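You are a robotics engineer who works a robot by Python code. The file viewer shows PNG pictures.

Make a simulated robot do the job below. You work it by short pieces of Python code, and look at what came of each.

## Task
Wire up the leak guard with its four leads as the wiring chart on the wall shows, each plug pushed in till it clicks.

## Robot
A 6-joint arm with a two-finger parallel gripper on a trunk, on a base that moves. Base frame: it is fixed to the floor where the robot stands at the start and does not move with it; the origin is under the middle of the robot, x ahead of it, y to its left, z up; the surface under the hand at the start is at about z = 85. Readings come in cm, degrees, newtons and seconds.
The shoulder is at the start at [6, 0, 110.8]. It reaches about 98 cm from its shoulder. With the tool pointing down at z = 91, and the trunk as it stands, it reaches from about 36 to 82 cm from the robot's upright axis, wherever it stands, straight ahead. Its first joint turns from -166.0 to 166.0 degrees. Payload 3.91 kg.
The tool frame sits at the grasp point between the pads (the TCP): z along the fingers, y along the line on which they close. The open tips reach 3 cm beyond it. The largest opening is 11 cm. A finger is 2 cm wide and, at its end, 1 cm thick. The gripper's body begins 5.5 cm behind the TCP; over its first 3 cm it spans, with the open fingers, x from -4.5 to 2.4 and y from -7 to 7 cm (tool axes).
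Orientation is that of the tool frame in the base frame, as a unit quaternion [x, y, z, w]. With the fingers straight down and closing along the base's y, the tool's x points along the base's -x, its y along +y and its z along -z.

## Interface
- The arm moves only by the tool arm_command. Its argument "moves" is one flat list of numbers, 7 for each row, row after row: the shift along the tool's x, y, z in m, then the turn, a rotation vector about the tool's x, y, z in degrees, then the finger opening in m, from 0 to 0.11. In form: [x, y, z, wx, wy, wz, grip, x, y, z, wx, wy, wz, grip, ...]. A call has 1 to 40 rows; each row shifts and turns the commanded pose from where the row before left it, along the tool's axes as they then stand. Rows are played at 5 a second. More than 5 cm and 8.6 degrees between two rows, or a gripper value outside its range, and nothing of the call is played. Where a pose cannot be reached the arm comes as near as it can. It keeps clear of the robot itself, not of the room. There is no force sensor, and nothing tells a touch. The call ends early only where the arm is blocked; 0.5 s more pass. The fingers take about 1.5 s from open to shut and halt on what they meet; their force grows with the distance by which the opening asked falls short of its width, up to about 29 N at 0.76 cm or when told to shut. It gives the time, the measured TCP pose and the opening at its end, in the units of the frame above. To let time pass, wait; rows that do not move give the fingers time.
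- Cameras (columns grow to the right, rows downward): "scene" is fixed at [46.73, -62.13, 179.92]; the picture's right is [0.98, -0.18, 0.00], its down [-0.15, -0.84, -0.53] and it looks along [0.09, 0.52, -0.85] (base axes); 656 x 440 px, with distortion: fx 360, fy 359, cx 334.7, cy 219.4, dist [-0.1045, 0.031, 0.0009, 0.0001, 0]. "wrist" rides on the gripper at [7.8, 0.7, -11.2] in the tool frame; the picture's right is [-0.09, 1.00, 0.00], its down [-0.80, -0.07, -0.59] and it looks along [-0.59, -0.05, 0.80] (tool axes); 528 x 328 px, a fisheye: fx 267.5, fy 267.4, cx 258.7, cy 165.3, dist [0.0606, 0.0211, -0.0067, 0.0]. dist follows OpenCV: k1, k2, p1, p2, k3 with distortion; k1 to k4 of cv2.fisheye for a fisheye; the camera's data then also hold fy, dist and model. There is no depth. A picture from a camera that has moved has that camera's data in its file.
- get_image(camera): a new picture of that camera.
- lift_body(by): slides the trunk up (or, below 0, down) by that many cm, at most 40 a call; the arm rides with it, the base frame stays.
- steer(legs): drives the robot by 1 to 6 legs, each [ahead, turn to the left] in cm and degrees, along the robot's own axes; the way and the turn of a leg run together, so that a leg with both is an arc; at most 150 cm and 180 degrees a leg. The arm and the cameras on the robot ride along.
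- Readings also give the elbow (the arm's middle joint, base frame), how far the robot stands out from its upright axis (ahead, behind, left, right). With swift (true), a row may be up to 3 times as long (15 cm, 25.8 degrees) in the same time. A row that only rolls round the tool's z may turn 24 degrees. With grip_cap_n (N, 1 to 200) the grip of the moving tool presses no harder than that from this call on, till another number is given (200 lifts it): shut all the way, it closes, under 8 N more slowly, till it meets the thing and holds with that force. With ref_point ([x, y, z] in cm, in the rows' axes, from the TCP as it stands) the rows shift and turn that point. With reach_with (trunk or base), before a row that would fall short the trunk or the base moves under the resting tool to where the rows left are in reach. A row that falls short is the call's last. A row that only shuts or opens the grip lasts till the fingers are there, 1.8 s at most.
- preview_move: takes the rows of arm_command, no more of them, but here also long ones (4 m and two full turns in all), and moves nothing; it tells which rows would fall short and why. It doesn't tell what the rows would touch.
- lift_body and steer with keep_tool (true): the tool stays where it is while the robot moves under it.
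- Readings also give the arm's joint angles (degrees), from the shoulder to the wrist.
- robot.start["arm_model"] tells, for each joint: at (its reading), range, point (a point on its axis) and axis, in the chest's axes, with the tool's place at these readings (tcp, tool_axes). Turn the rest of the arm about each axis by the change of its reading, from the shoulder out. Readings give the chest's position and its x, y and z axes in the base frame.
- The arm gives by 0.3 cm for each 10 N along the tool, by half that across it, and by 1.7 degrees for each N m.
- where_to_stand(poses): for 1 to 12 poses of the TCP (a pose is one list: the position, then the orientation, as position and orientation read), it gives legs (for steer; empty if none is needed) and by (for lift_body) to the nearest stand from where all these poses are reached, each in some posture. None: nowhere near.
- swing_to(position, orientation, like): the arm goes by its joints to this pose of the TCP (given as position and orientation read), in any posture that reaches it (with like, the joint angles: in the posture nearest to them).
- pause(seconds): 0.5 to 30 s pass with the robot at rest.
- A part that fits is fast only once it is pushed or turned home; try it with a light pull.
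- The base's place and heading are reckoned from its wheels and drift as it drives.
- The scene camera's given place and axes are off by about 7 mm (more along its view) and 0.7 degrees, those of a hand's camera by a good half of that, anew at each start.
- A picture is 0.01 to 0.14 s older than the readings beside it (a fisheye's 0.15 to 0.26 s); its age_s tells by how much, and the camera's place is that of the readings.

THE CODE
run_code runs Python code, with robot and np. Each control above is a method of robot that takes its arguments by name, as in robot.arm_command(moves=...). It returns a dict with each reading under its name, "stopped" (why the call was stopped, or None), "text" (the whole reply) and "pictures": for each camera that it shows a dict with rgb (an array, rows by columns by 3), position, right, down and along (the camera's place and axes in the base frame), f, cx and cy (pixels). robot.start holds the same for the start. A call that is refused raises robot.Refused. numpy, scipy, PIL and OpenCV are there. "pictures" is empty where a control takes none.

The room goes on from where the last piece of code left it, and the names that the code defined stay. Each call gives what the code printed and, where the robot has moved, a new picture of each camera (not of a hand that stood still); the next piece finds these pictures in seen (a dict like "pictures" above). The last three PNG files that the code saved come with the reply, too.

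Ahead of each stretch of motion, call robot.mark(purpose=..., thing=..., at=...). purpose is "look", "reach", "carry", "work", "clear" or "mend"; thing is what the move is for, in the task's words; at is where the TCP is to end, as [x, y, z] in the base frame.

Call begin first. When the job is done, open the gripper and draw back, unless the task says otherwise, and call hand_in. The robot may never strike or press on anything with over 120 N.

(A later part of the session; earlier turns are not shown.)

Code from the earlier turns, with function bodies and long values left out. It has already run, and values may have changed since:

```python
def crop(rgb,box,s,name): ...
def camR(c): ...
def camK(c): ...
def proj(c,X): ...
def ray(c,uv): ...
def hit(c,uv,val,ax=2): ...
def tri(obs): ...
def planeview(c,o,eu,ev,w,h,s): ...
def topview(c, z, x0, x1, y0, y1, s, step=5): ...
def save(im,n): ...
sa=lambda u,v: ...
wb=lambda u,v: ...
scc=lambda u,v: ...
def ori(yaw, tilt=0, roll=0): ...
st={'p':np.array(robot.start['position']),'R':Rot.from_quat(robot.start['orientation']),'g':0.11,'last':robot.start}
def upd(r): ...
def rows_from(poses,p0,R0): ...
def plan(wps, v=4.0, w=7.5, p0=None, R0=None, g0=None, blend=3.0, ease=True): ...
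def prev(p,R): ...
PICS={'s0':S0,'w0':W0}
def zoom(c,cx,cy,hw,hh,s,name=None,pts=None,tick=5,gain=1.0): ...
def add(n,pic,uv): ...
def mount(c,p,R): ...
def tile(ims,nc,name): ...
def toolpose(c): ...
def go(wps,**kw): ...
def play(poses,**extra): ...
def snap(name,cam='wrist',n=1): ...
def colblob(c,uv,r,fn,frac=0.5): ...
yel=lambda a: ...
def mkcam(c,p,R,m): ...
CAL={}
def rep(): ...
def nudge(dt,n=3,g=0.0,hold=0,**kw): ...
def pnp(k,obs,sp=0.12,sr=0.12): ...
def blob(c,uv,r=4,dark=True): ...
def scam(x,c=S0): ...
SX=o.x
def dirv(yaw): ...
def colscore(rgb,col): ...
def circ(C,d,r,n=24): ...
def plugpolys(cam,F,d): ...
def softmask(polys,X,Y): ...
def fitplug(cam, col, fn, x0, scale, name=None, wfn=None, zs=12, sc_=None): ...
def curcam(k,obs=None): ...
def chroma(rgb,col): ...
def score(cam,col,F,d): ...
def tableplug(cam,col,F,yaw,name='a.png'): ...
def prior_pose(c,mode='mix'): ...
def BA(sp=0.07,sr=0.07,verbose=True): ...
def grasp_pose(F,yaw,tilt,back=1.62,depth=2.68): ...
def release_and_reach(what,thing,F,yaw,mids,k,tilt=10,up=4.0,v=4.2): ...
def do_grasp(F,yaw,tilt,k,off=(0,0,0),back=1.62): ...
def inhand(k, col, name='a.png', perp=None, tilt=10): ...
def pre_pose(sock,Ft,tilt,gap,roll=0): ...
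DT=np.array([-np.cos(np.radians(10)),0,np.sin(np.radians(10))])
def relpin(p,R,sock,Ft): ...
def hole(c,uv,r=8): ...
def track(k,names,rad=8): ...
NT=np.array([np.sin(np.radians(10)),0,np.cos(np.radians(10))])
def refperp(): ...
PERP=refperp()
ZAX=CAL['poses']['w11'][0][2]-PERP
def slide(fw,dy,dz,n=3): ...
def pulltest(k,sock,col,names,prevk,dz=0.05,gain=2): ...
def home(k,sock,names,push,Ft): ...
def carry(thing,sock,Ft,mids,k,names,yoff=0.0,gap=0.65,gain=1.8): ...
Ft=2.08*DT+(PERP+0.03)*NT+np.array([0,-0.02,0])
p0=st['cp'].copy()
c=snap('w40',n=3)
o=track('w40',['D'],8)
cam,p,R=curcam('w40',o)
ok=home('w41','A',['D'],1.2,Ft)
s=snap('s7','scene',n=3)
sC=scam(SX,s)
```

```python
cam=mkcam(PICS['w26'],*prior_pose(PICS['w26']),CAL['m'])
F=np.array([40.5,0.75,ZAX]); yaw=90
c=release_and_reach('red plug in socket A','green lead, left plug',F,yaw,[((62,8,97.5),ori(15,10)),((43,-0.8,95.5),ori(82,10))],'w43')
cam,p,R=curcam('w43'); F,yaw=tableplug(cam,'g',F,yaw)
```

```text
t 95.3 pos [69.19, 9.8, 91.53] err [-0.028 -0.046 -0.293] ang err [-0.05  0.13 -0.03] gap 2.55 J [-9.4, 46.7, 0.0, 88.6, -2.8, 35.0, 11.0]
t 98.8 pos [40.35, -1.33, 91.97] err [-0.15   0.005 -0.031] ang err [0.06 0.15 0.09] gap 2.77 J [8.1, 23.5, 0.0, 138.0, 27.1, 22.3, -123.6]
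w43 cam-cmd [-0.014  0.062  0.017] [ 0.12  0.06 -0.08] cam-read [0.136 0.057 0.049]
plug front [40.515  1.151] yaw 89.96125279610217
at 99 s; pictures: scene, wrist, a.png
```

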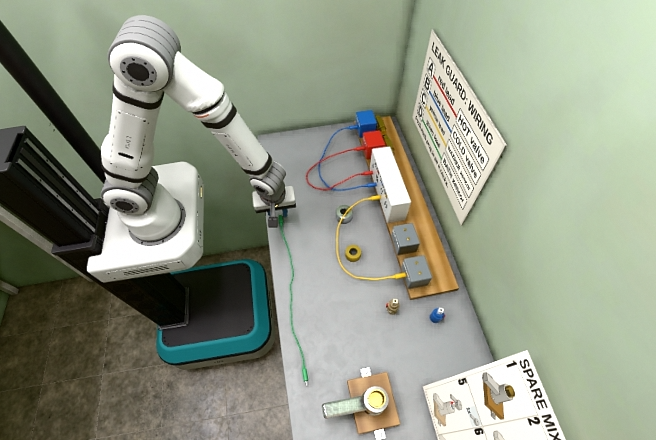

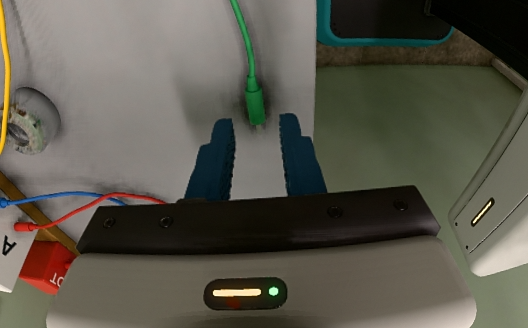

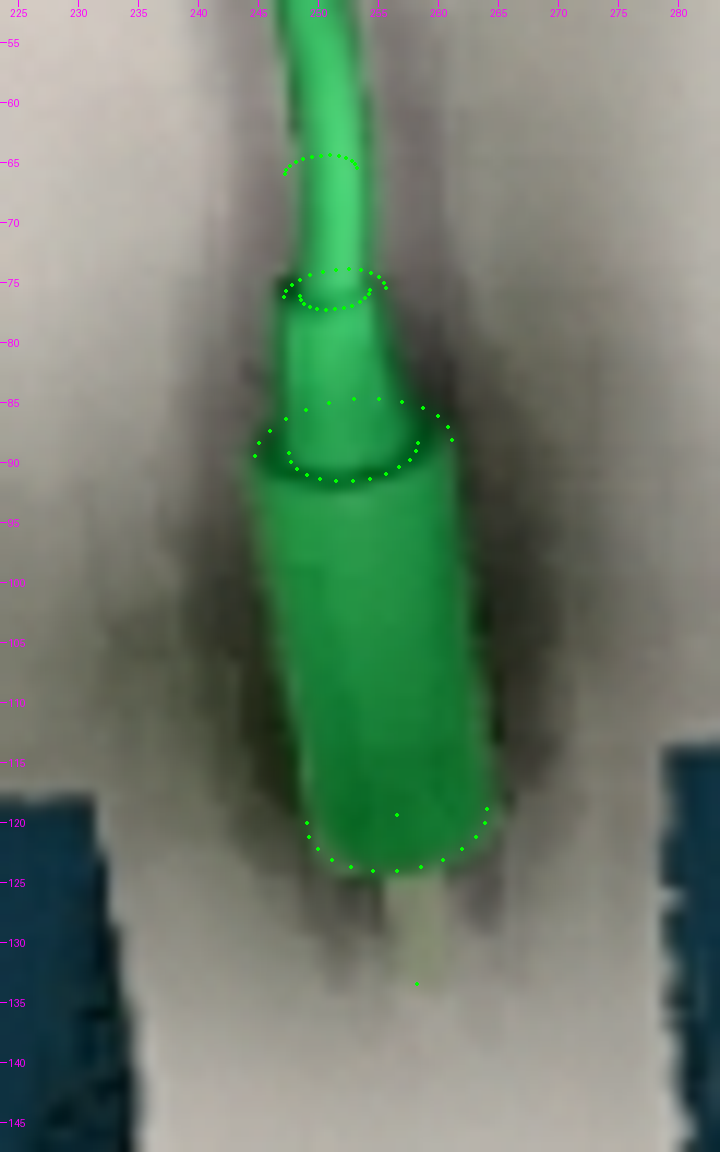

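```python
PIN=1.41
c=do_grasp(F,yaw+0.7,10,'w44',off=(0.05,-0.05,-0.1),back=1.6)
print(prior_pose(c)[0])
Ft=inhand('w44','g',perp=PERP+0.03)
```

```text
t 100.1 pos [40.51, -1.1, 88.12] err [-0.079 -0.136  0.219] ang err [-0.02  0.03 -0.09] gap 2.62 J [7.7, 29.8, 0.0, 137.6, 36.0, 17.1, -133.1]
t 100.9 pos [40.41, -1.18, 88.14] err [-0.179 -0.216  0.239] ang err [-0.02  0.03 -0.09] gap 1.06 J [7.7, 29.8, 0.0, 137.8, 35.8, 17.0, -132.9]
w44 cam-cmd [-0.244 -0.029  0.222] [ 0.02 -0.01 -0.25] cam-read [-0.065  0.187 -0.017]
[40.381 -1.096 88.132]
perp 2.7778212659823525 fit [ 2.211 -0.003] Ft [-1.695 -0.003  3.119]
at 101 s; pictures: scene, wrist, a.png
```

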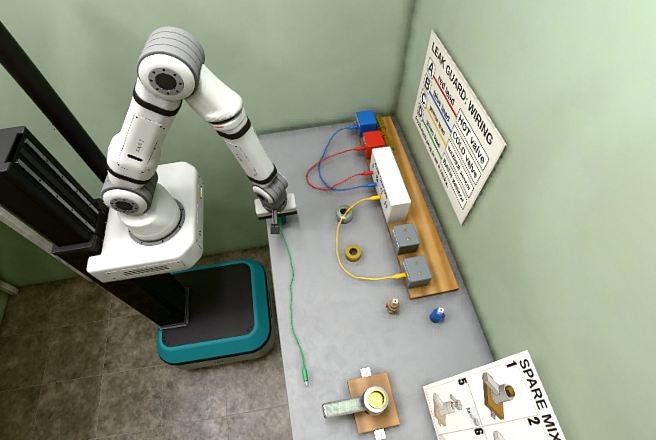

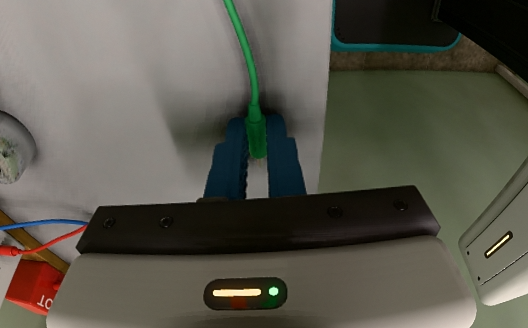

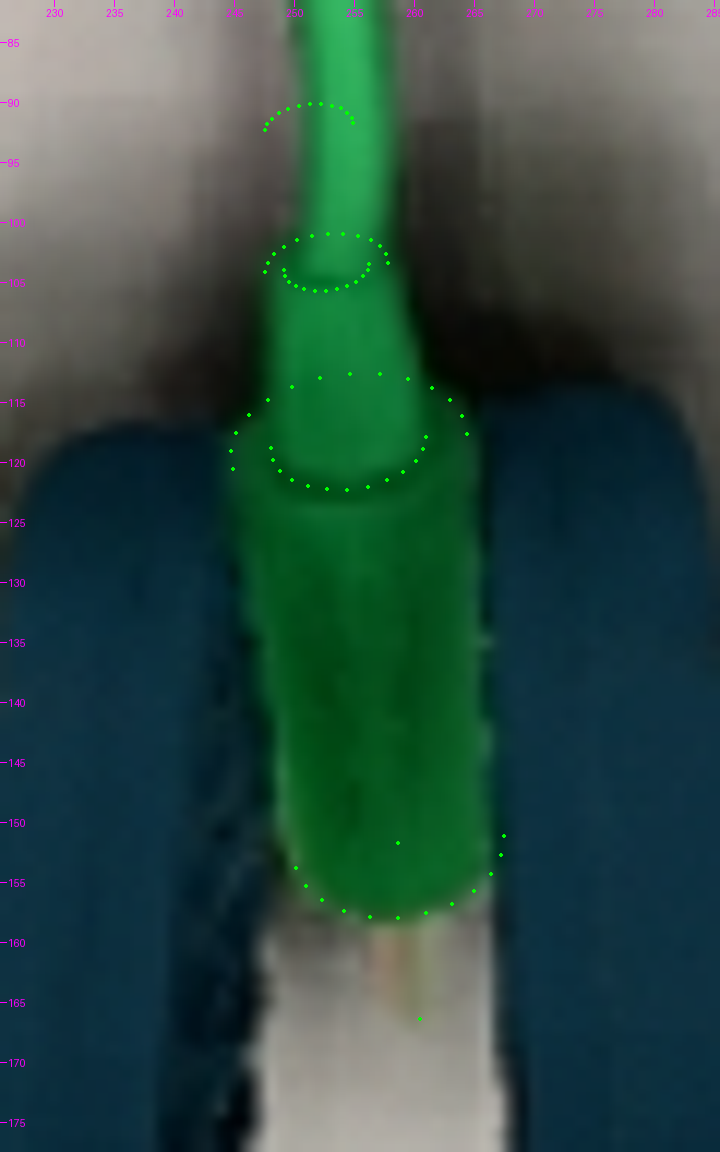

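```python
Ft=2.22*DT+(PERP+0.02)*NT+np.array([0,-0.025,0])
p0=st['cp'].copy()
e=carry('green lead plug to socket D','D',Ft,[(p0+[1.0,0.0,6],ori(82,10)),((53,-4,97),ori(25,10)),((62,-5.2,95.5),ori(3,10))],'w45',['BATH'],yoff=-0.03)
o=track('w45',['D','BATH'],7); cam,p,R=curcam('w45',o); e=relpin(p,R,'D',Ft)
```

```text
t 104.8 pos [67.83, -5.12, 91.53] err [ 0.019  0.025 -0.185] ang err [0.17 0.13 0.11] gap 1.06 J [5.1, 44.7, 0.0, 93.0, 2.1, 32.5, -7.4]
w45 cam-cmd [ 0.075 -0.061 -0.079] [0.13 0.13 0.14] cam-read [ 0.056 -0.085  0.107]
{'BATH': array([120.496, 185.73 ]), 'D': array([262.563, 175.377])}
w45 pose [67.766 -5.137 91.456] minus cmd [-0.045  0.008 -0.26 ] res [ 0.  -0.1] sd [0.08  0.067 0.072]
hole - pin tip (base) [0.701 0.014 0.269]
hole seen [262.563 175.377] predicted [261.21  176.147]
w45 pose [67.862 -5.215 91.396] minus cmd [ 0.052 -0.071 -0.319] res [-0.1  0.1  0.1 -0.2] sd [0.039 0.02  0.036]
hole - pin tip (base) [0.605 0.091 0.328]
at 105 s; pictures: scene, wrist, a.png
```

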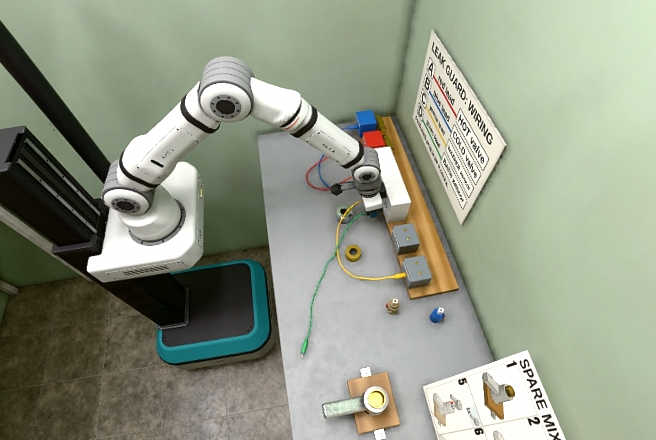

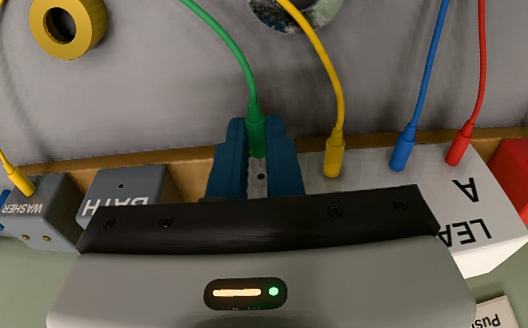

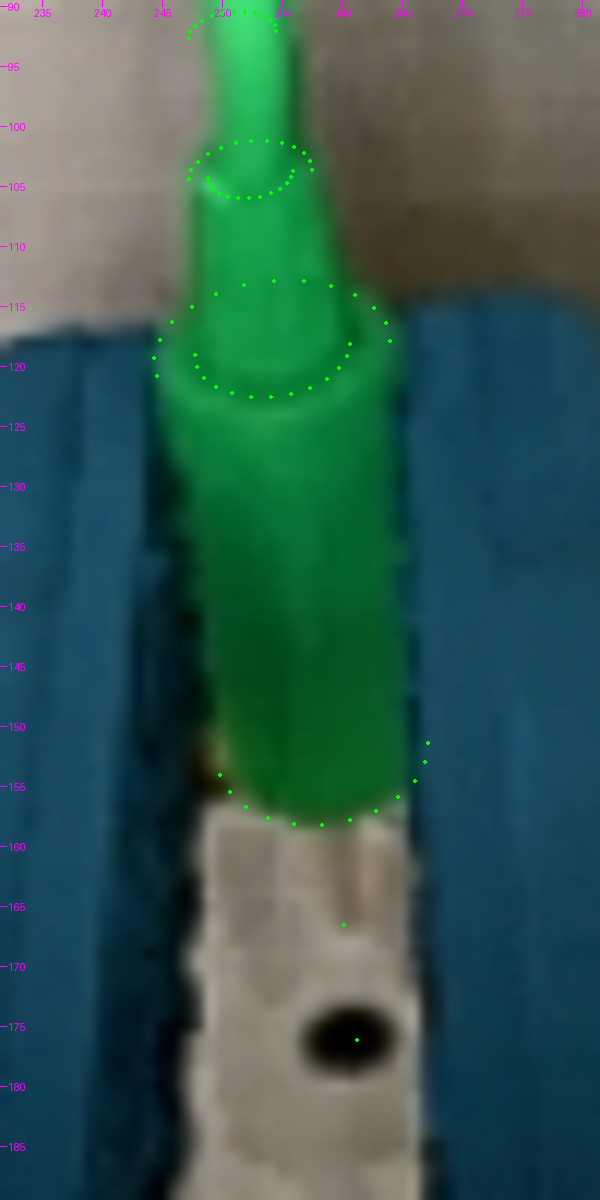

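```python
c=PICS['w45']; o={'D':hole(c,(260.6,176.1),5),'BATH':hole(c,(120.5,185.7),6)}; print(o)
cam,p,R=curcam('w45',o); e=relpin(p,R,'D',Ft)
d=dirv(0.6)
tile([zoom(c,*proj(cam,CAL['pts'][n]-1.5*d),25,35,9,pts=np.concatenate(plugpolys(cam,CAL['pts'][n]-0.02*d,d)[:2]),gain=1.5) for n in ['WASHER','C','B','A']],4,'a.png')
```

```text
{'D': array([260.676, 176.219]), 'BATH': array([120.507, 185.777])}
w45 pose [67.724 -5.099 91.489] minus cmd [-0.087  0.046 -0.226] res [ 0.   0.  -0.  -0.1] sd [0.04  0.021 0.036]
hole - pin tip (base) [ 0.744 -0.023  0.235]
at 105 s; pictures: a.png
```

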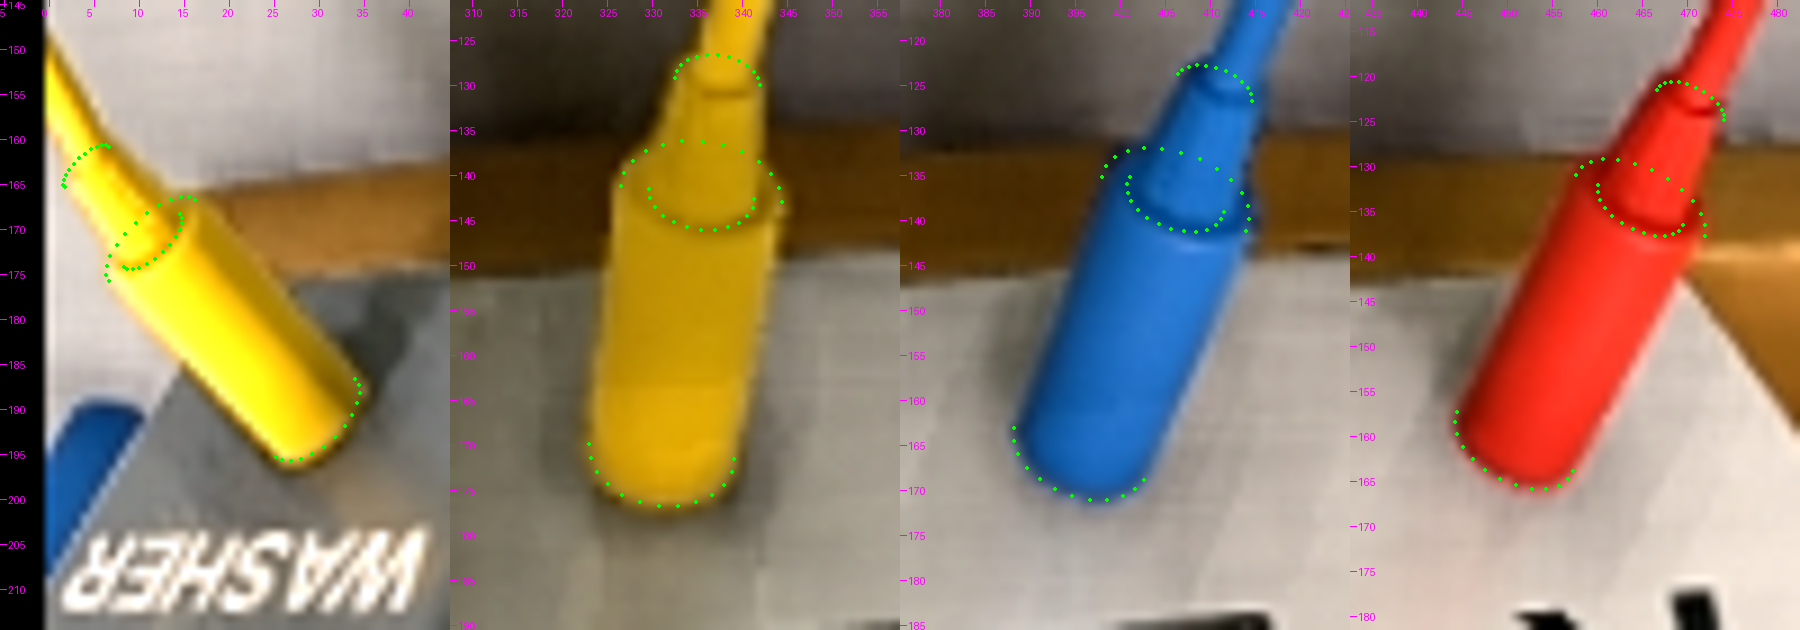

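```python
robot.mark(purpose='work',thing='green lead plug into socket D',at=[69.9,-5.1,91.72])
r=nudge([0.5,-0.01,0.22],2,hold=2)
c=snap('w46',n=3)
o=track('w46',['BATH'],6); cam,p,R=curcam('w46',o); e=relpin(p,R,'D',Ft)
ims=[zoom(c,259,165,20,20,20,gain=2,pts=[proj(cam,CAL['pts']['D']),proj(CAL['ct'],Ft+PIN*DT)])]
if abs(e[2])<0.13 and abs(e[1])<0.13:
    r=slide(e[0]+0.75,e[1]*0.5,e[2]*0.7,3)
    c=snap('w47',n=3); o=track('w47',['BATH'],6); cam,p,R=curcam('w47',o); e=relpin(p,R,'D',Ft)
    ims.append(zoom(c,259,165,20,20,20,gain=3,pts=[proj(cam,CAL['pts']['D']),proj(CAL['ct'],Ft+PIN*DT)]))
tile(ims,2,'a.png')
```

```text
t 105.7 pos [68.35, -5.25, 91.78] err [ 0.039 -0.095 -0.155] ang err [0.17 0.13 0.11] gap 1.06 J [5.1, 45.0, 0.0, 91.8, 2.0, 33.5, -7.3]
w46 cam-cmd [ 0.071  0.089 -0.211] [ 0.14  0.08 -0.05] cam-read [ 0.032  0.184 -0.056]
w46 pose [68.381 -5.166 91.771] minus cmd [ 0.07  -0.011 -0.164] res [0. 0.] sd [0.078 0.068 0.074]
hole - pin tip (base) [ 0.085  0.049 -0.049]
t 107.0 pos [69.01, -5.21, 91.79] err [-0.136 -0.08  -0.111] ang err [ 0.06  0.48 -0.02] gap 1.06 J [5.0, 45.8, 0.0, 90.1, 1.8, 34.5, -7.0]
w47 cam-cmd [-0.209 -0.054 -0.16 ] [ 0.07  0.4  -0.09] cam-read [-0.073  0.025 -0.049]
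w47 pose [68.977 -5.148 91.721] minus cmd [-0.169 -0.018 -0.179] res [ 0. -0.] sd [0.076 0.069 0.075]
hole - pin tip (base) [-0.495  0.04   0.022]
at 107 s; pictures: scene, wrist, a.png
```

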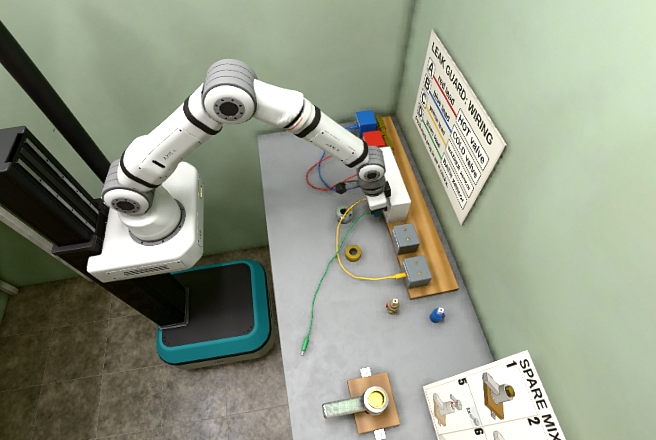

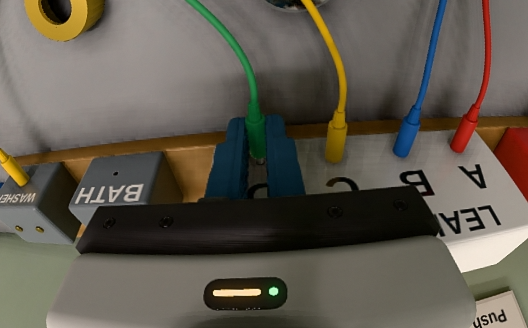

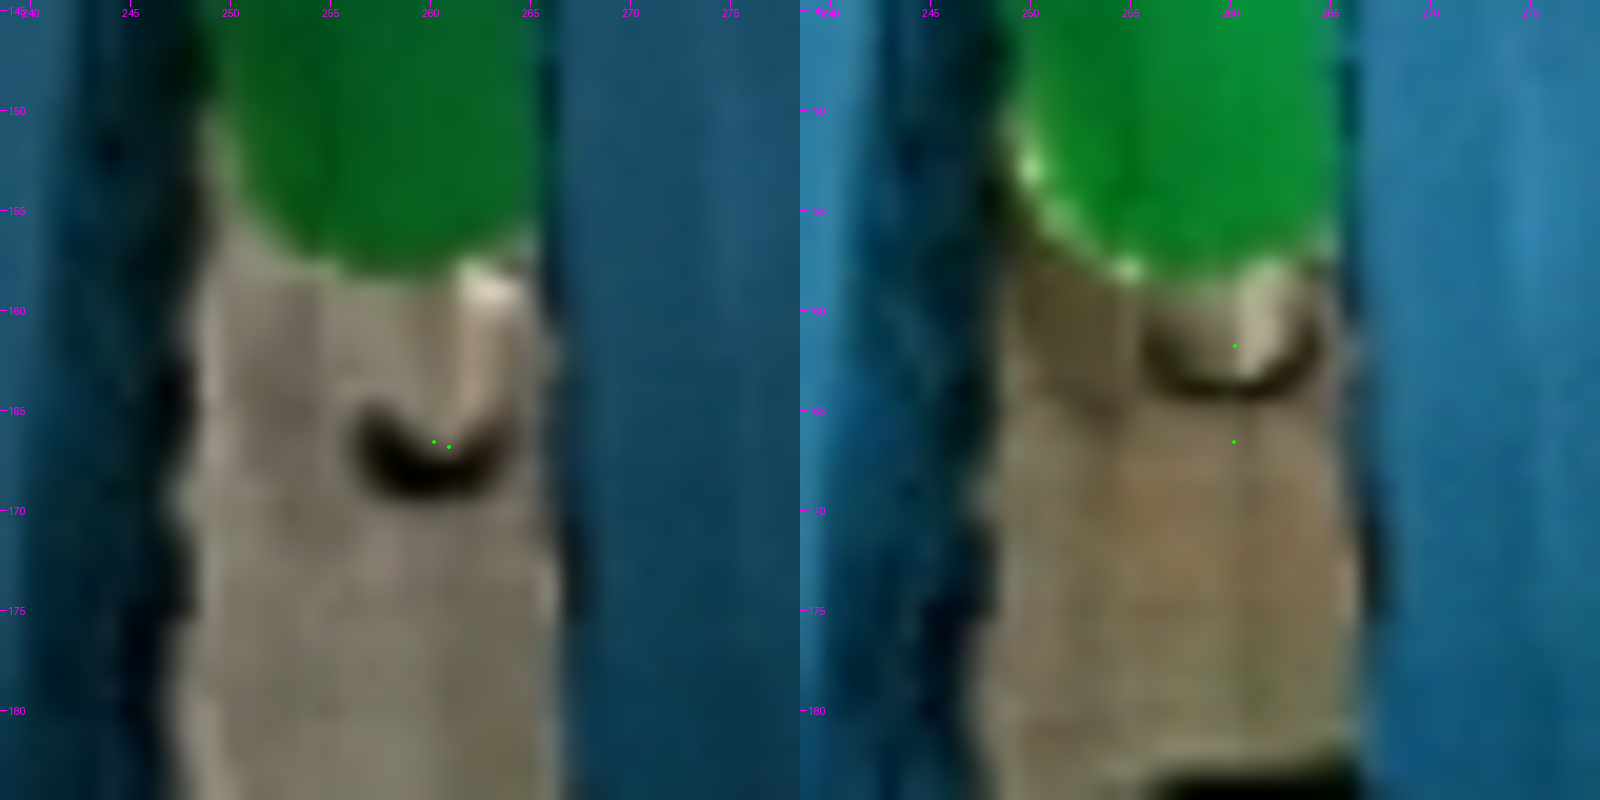

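```python
ok=home('w48','D',['BATH'],1.58,Ft)
if ok:
    robot.mark(purpose='work',thing='light pull on the green plug in socket D',at=[69.2,-5.13,91.8])
    pulltest('w49','D','g',['BATH'],'w48',gain=2.2,dz=0.02)
s=snap('s8','scene',n=3); sC=scam(SX,s)
save(topview(sC,85.35,35,85,-55,40,14),'b.png')
zoom(sC,305,345,15,15,24,'c.png')
```

```text
t 108.3 pos [69.98, -5.18, 91.78] err [-0.746 -0.06  -0.091] ang err [0.16 1.05 0.1 ] gap 1.06 J [4.9, 47.5, 0.0, 86.8, 1.6, 36.9, -6.6]
w48 cam-cmd [-0.768 -0.003 -0.178] [ 0.11  1.05 -0.07] cam-read [-0.023  0.057 -0.087]
w48 pose [69.975 -5.152 91.743] minus cmd [-0.751 -0.032 -0.128] res [0. 0.] sd [0.072 0.07  0.077]
hole - pin tip (base) [-1.463  0.036  0.039]
t 109.0 pos [69.94, -5.17, 91.73] err [ 0.014 -0.05  -0.161] ang err [ 0.07  0.02 -0.13] gap 1.06 J [4.9, 46.8, 0.0, 88.2, 1.6, 35.2, -6.6]
t 110.0 pos [69.41, -5.22, 91.82] err [ 0.234 -0.1   -0.071] ang err [-0.17 -0.1   0.08] gap 1.16 J [4.9, 45.9, 0.0, 89.8, 1.4, 34.2, -6.7]
w49 cam-cmd [ 0.074  0.095 -0.205] [-0.2  -0.2   0.05] cam-read [-0.16   0.195 -0.134]
w49 pose [69.383 -5.082 91.758] minus cmd [ 0.207  0.038 -0.133] res [0. 0.] sd [0.075 0.07  0.075]
hole in tool [-2.17  -0.036  3.244]
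at 110 s; pictures: scene, wrist, a.png, b.png, c.png
```

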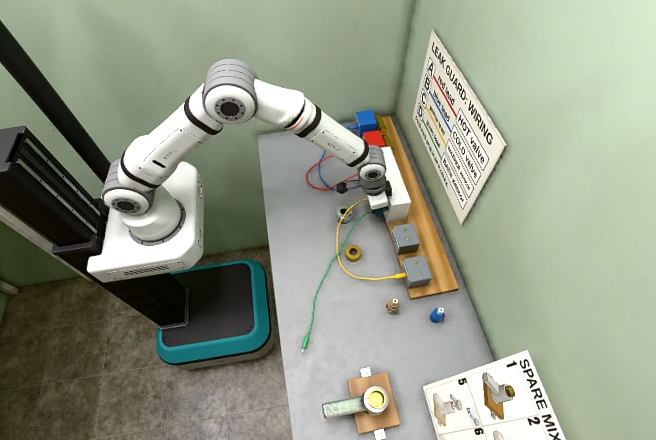

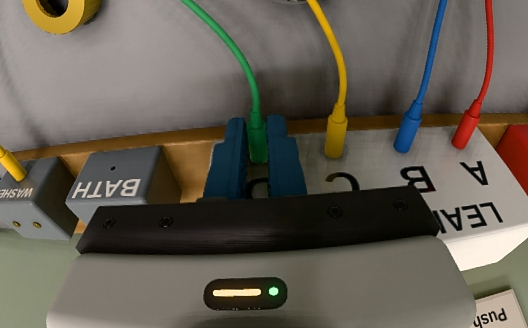

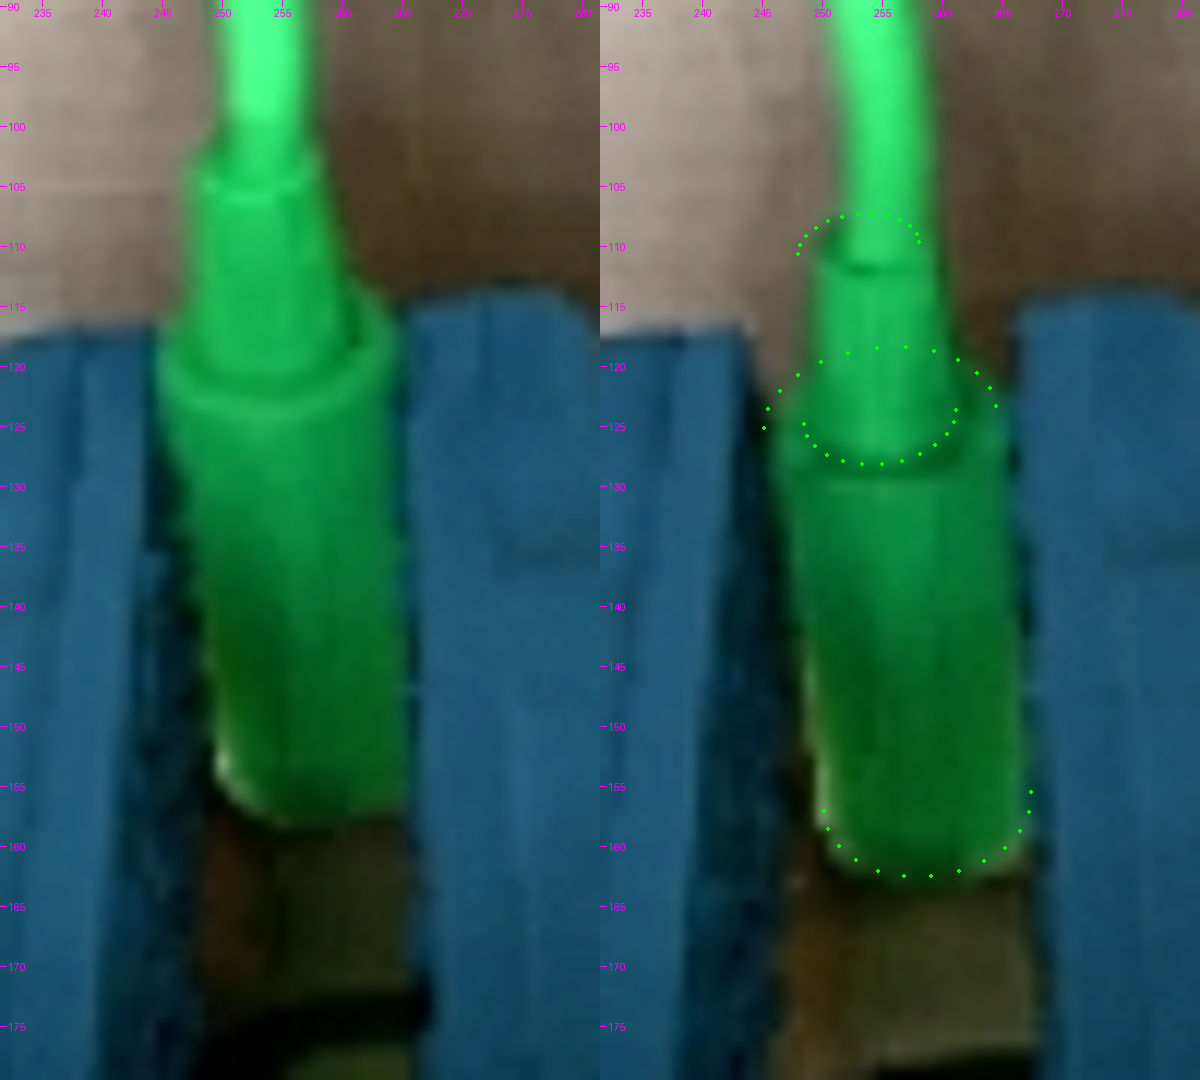

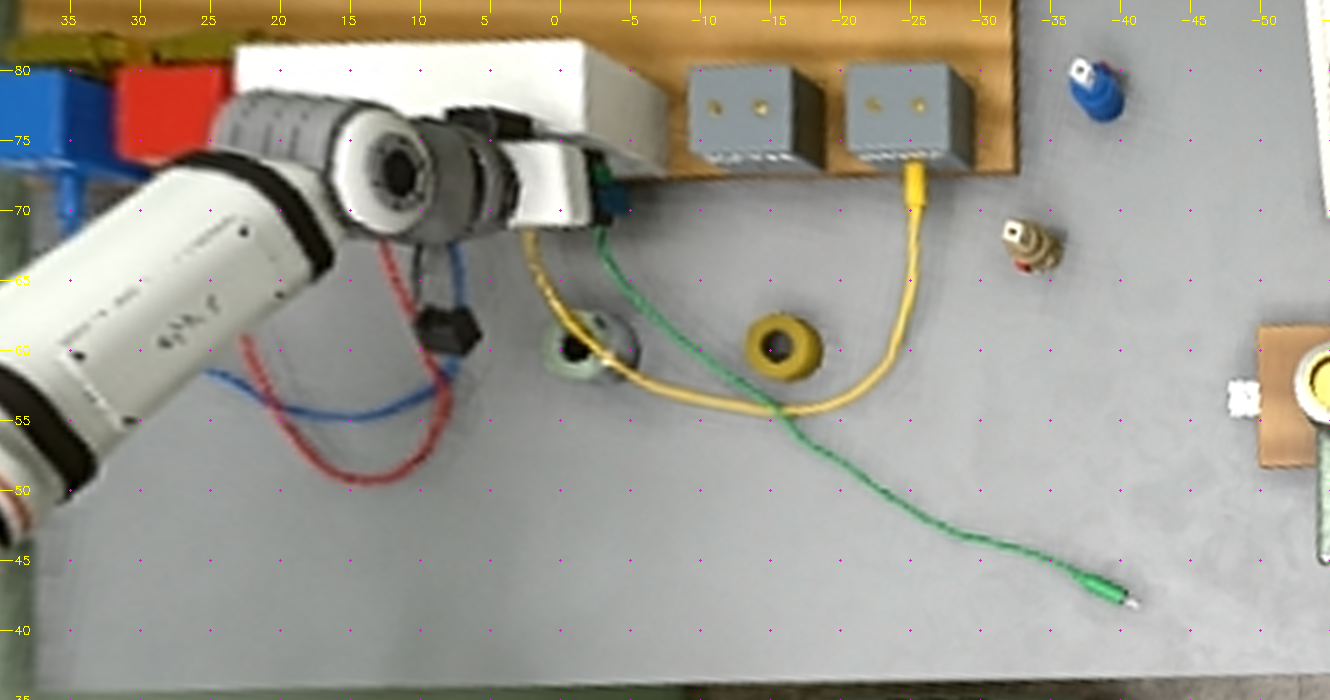

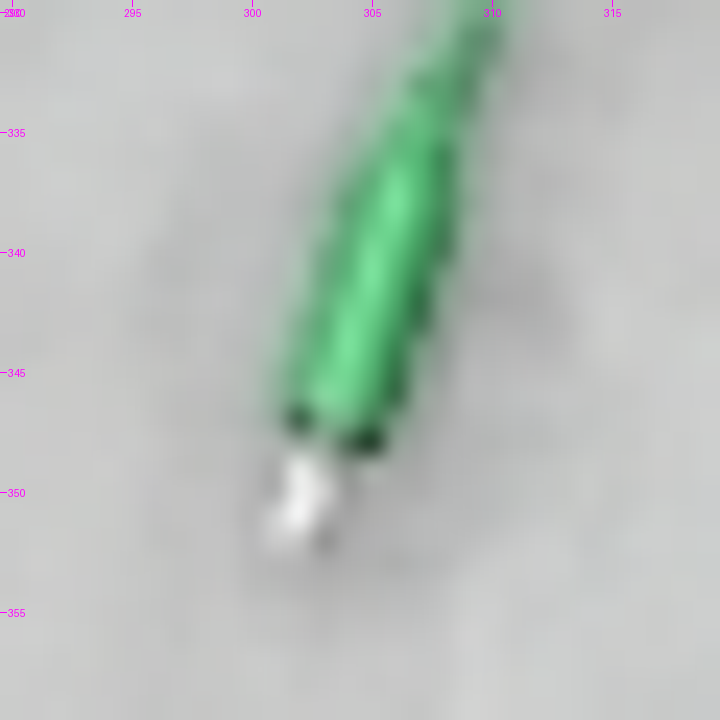

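```python
F=hit(sC,np.array([303.2,347.7]),ZAX); B=hit(sC,np.array([306.3,337.5]),ZAX); yaw=np.degrees(np.arctan2(*(F-B)[1::-1])); print(F,B,yaw)
c=release_and_reach('green plug in socket D','green lead, second plug',F,yaw,[((63,-11,97.5),ori(-18,10)),((45.5,-35,95.5),ori(yaw+10,10))],'w50')
cam,p,R=curcam('w50'); F,yaw=tableplug(cam,'g',F,yaw)
```

```text
[ 42.294 -40.28   85.362] [ 43.441 -37.845  85.362] -115.21825774649345
t 110.8 pos [69.14, -4.99, 91.74] err [-0.036  0.13  -0.151] ang err [-0.17 -0.1   0.08] gap 2.58 J [4.7, 45.7, 0.0, 90.3, 1.4, 33.9, -6.6]
t 115.0 pos [43.25, -38.38, 91.87] err [ 0.068  0.014 -0.131] ang err [ 0.18 -0.09  0.3 ] gap 2.77 J [42.3, 38.0, 0.0, 106.2, -17.0, 34.0, 86.7]
w50 cam-cmd [-0.055  0.074 -0.091] [ 0.14 -0.1   0.21] cam-read [-0.123  0.06   0.041]
plug front [ 42.08 -40.03] yaw -116.8452570221017
at 115 s; pictures: scene, wrist, a.png
```

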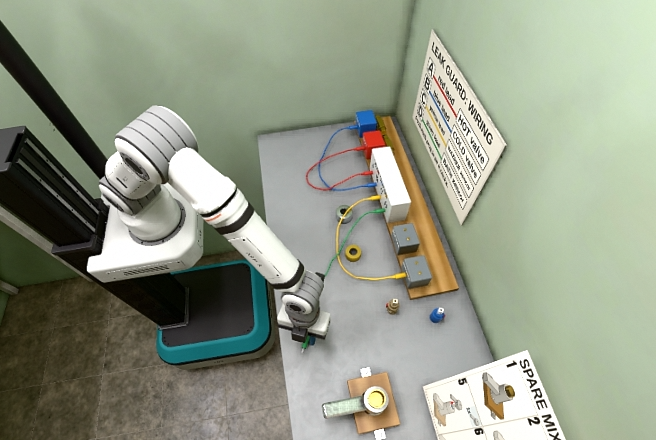

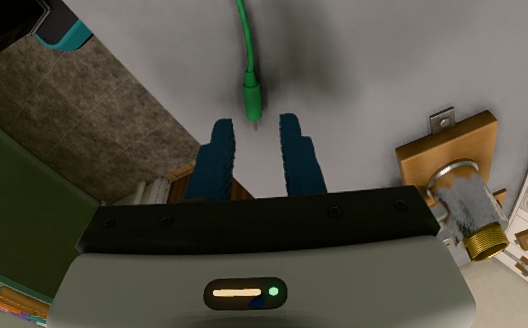

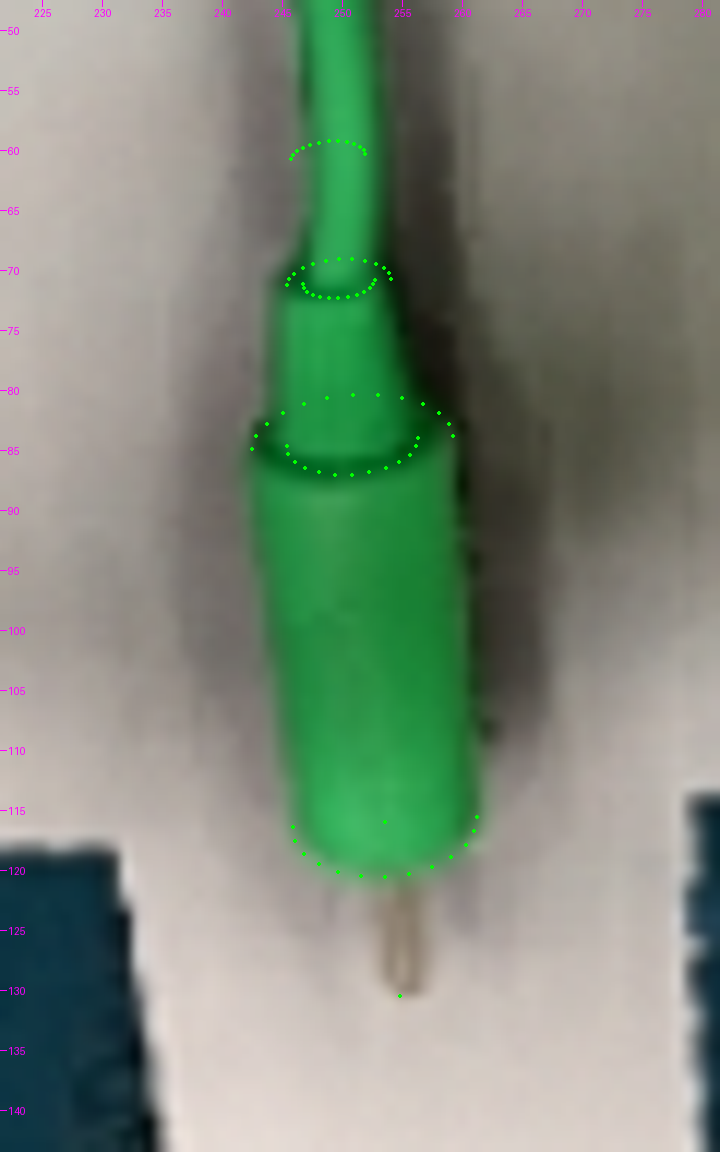

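```python
c=do_grasp(F,yaw,10,'w51',off=(0.0,-0.03,-0.05),back=1.6)
print(prior_pose(c)[0])
Ft=inhand('w51','g',perp=PERP+0.02)
```

```text
t 116.3 pos [42.97, -38.27, 88.16] err [-0.043 -0.053  0.209] ang err [ 0.14 -0.07  0.17] gap 2.66 J [42.3, 42.2, 0.0, 106.3, -19.1, 30.2, 90.7]
t 117.1 pos [42.8, -38.13, 87.99] err [-0.213  0.087  0.039] ang err [ 0.14 -0.07  0.17] gap 1.05 J [42.4, 42.1, 0.0, 106.5, -19.1, 30.1, 90.7]
w51 cam-cmd [-0.158  0.004  0.227] [ 0.07 -0.13  0.21] cam-read [ 0.055 -0.083  0.188]
[ 42.825 -38.167  88.075]
perp 2.7678212659823527 fit [ 2.036 -0.001] Ft [-1.524 -0.001  3.079]
at 117 s; pictures: scene, wrist, a.png
```

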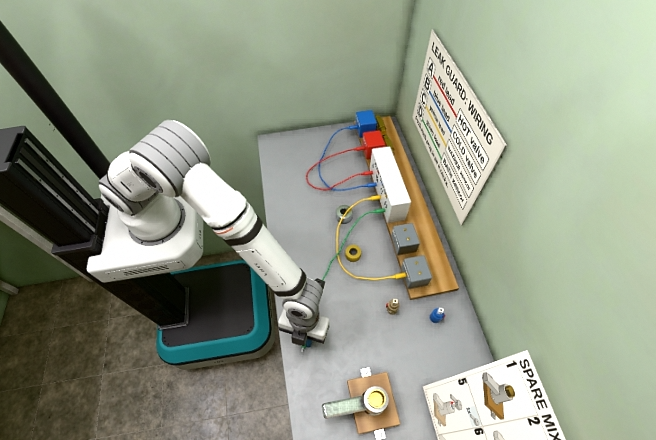

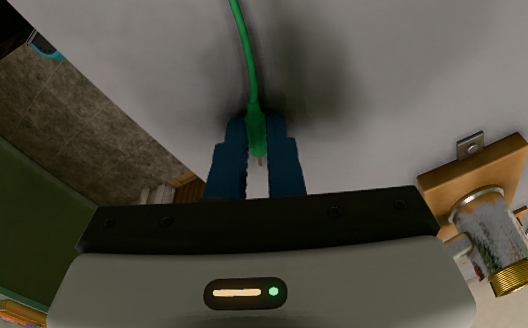

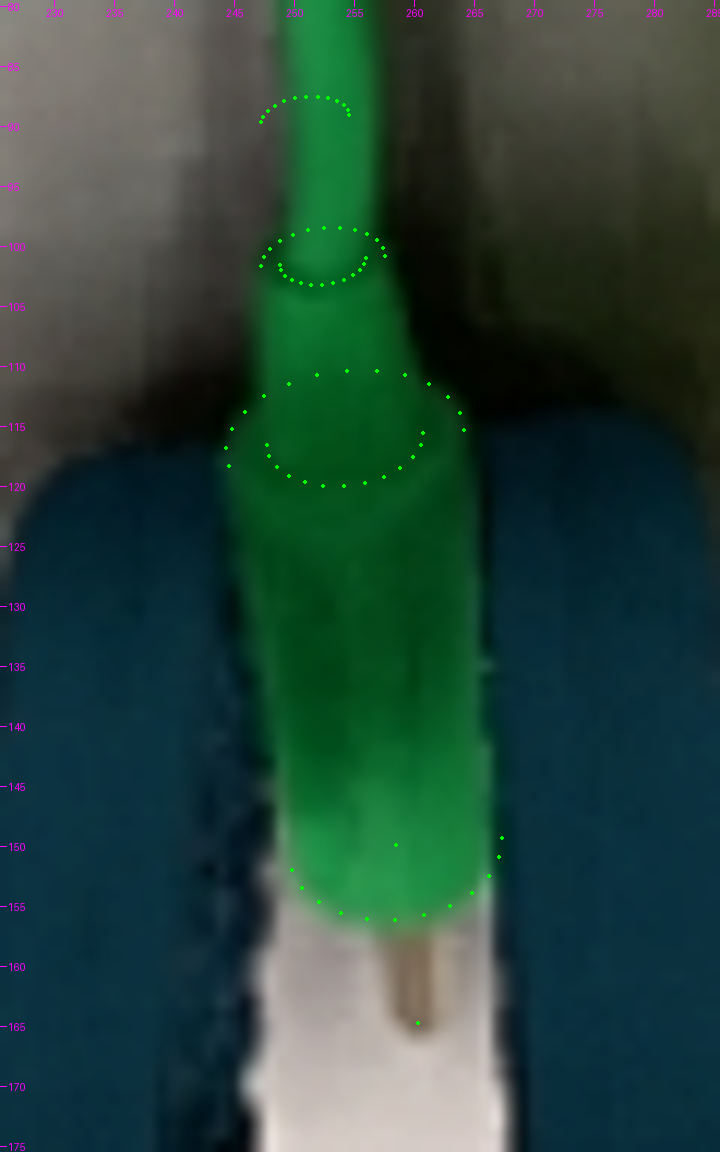

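```python
Ft=2.06*DT+(PERP+0.01)*NT+np.array([0,-0.015,0])
p0=st['cp'].copy()
Pp,Pr=pre_pose('BATH',Ft,10,0.65); Pp=Pp+[0,0,0.08]
robot.mark(purpose='carry',thing='green lead plug to BATH sensor socket',at=list(map(float,Pp)))
go([(p0+[1.0,1.2,5.5],ori(-104,10),0),((52.5,-24,96.5),ori(-40,10),0),((61.5,-16.6,95.5),ori(-4,10),0),(Pp+[-2.2,0,0.4],Pr,0),(Pp,Pr,0)],v=3.2,blend=1.8,hold=2)
c=snap('w52',n=3)
o=track('w52',['BATH'],5); o.update(track('w52',['cart'])); print(o)
cam,p,R=curcam('w52',o); e=relpin(p,R,'BATH',Ft)
zoom(c,257,140,25,50,12,'a.png',gain=2.5,pts=np.r_[np.concatenate(plugpolys(CAL['ct'],Ft,DT)),[o['BATH']],[proj(CAL['ct'],Ft+PIN*DT)]])
d=dirv(0.6)
tile([zoom(c,*proj(cam,CAL['pts'][n]-1.5*d),25,35,9,pts=np.concatenate(plugpolys(cam,CAL['pts'][n]-0.02*d,d)[:2]),gain=1.5) for n in ['WASHER','D','C']]+([zoom(c,*o['cart'],25,35,9,pts=o['cart'])] if 'cart' in o else []),4,'b.png')
```

```text
t 121.6 pos [68.0, -16.05, 91.71] err [-0.083  0.113 -0.074] ang err [ 0.05 -0.1   0.09] gap 1.05 J [15.4, 46.7, 0.0, 88.2, 4.9, 35.4, -19.8]
w52 cam-cmd [-0.192  0.099  0.109] [ 0.06 -0.14  0.04] cam-read [-0.11  -0.015  0.183]
{'BATH': array([258.626, 172.611])}
w52 pose [ 67.913 -15.997  91.747] minus cmd [-0.17   0.166 -0.038] res [ 0. -0.] sd [0.09  0.021 0.081]
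hole - pin tip (base) [ 0.814 -0.166 -0.049]
at 122 s; pictures: scene, wrist, a.png, b.png
```

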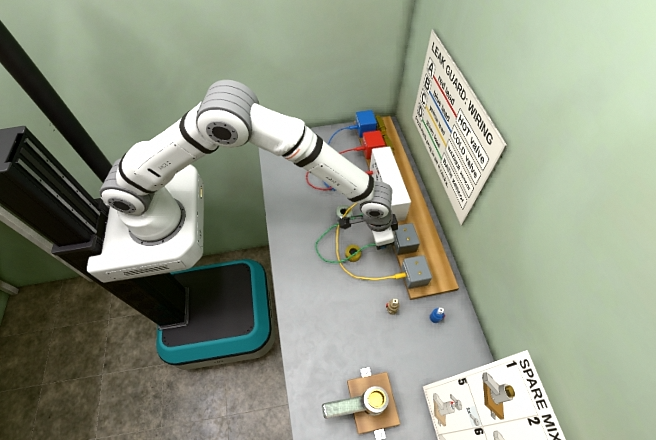

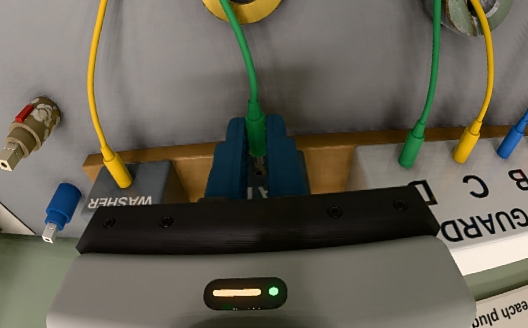

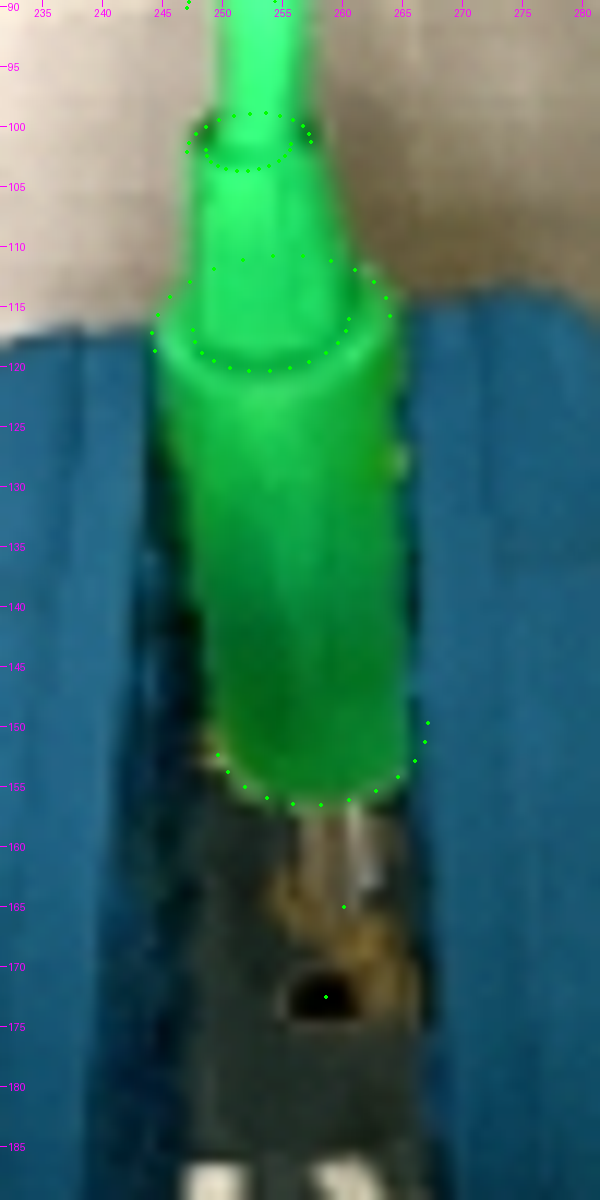

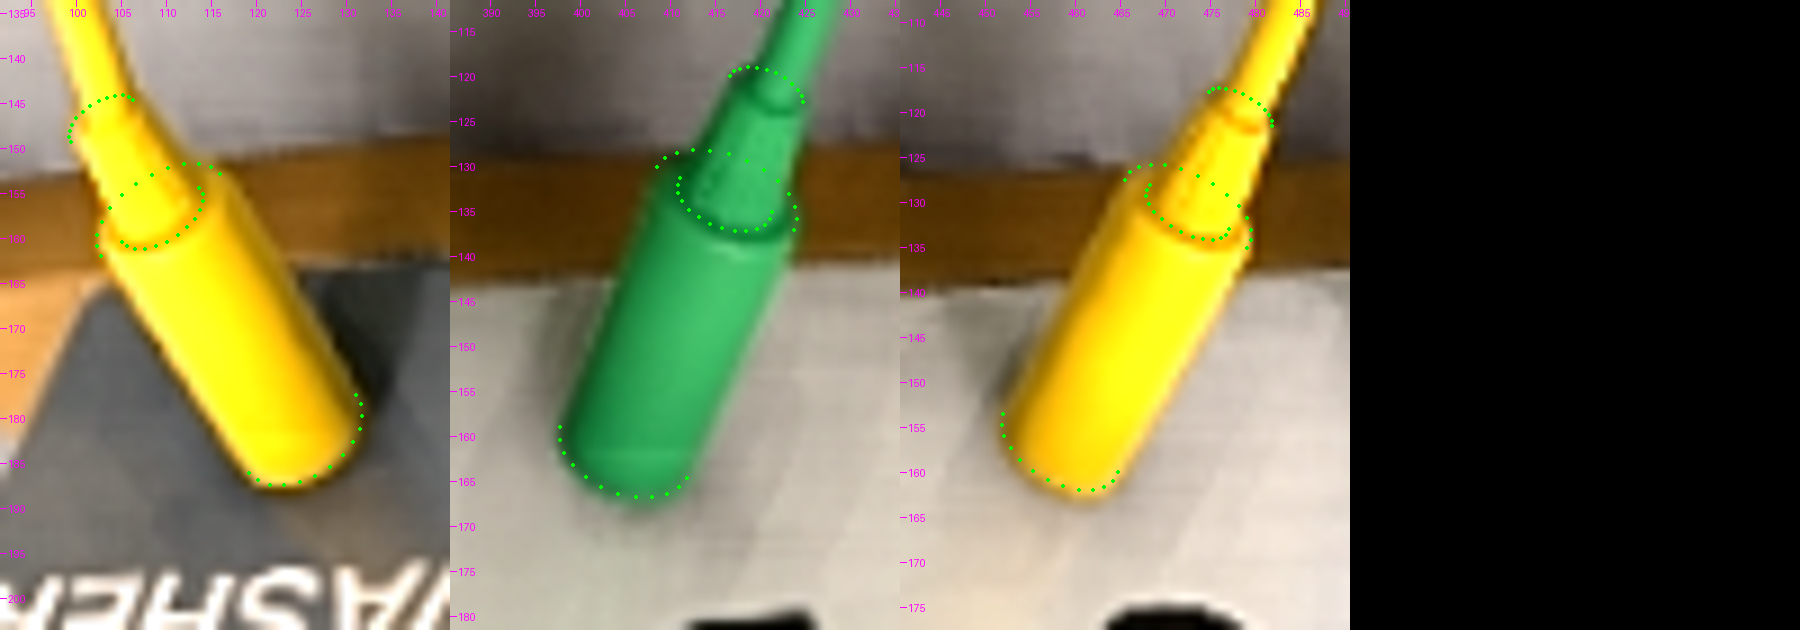

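```python
robot.mark(purpose='work',thing='green lead plug into BATH sensor socket',at=[70.15,-16.15,91.72])
r=slide(1.5,-0.14,-0.03,4)
c=snap('w53',n=3)
def seated_obs(k,lst):
    # use the seated plugs as landmarks: picture offset of each plug's outline from its predicted place
    c=PICS[k]; cam=mkcam(c,*prior_pose(c),CAL['m']); d=dirv(0.6); out={}
    for n,col in lst:
        H=CAL['pts'][n]; S=score(cam,col,H,d); a=camR(cam)
        x,_=fitplug(cam,col,lambda x:(H+x[0]*a[0]+x[1]*a[1],d),[0.,0.],[0.2,0.2],sc_=S); out[n]=proj(cam,H+x[0]*a[0]+x[1]*a[1])
    return out
LM=[('WASHER','y'),('D','g'),('C','y')]
b52=seated_obs('w52',LM); bias={n:b52[n]-proj(cam,CAL['pts'][n]) for n in b52}; print(bias)
def lm(k): return {n:v-bias[n] for n,v in seated_obs(k,LM).items()}
cam,p,R=curcam('w53',lm('w53')); e=relpin(p,R,'BATH',Ft)
tile([zoom(PICS['w52'],257,135,25,45,12,gain=2.6),zoom(c,257,135,25,45,12,gain=2.6,pts=[proj(cam,CAL['pts']['BATH'])])],2,'a.png')
```

```text
t 123.2 pos [69.38, -16.14, 91.64] err [-0.203  0.163 -0.114] ang err [0.03 0.02 0.32] gap 1.05 J [15.2, 48.5, 0.0, 84.6, 4.8, 37.3, -19.6]
w53 cam-cmd [-0.17   0.09   0.038] [ 0.06 -0.02  0.28] cam-read [ 0.032 -0.074  0.153]
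{'WASHER': array([-0.165, -0.221]), 'D': array([0.678, 0.249]), 'C': array([0.504, 0.283])}
w53 pose [ 69.418 -16.187  91.669] minus cmd [-0.165  0.116 -0.086] res [ 0.  -0.1 -0.   0.1  0.   0.1] sd [0.018 0.026 0.018]
hole - pin tip (base) [-0.685  0.012  0.036]
at 123 s; pictures: scene, wrist, a.png
```

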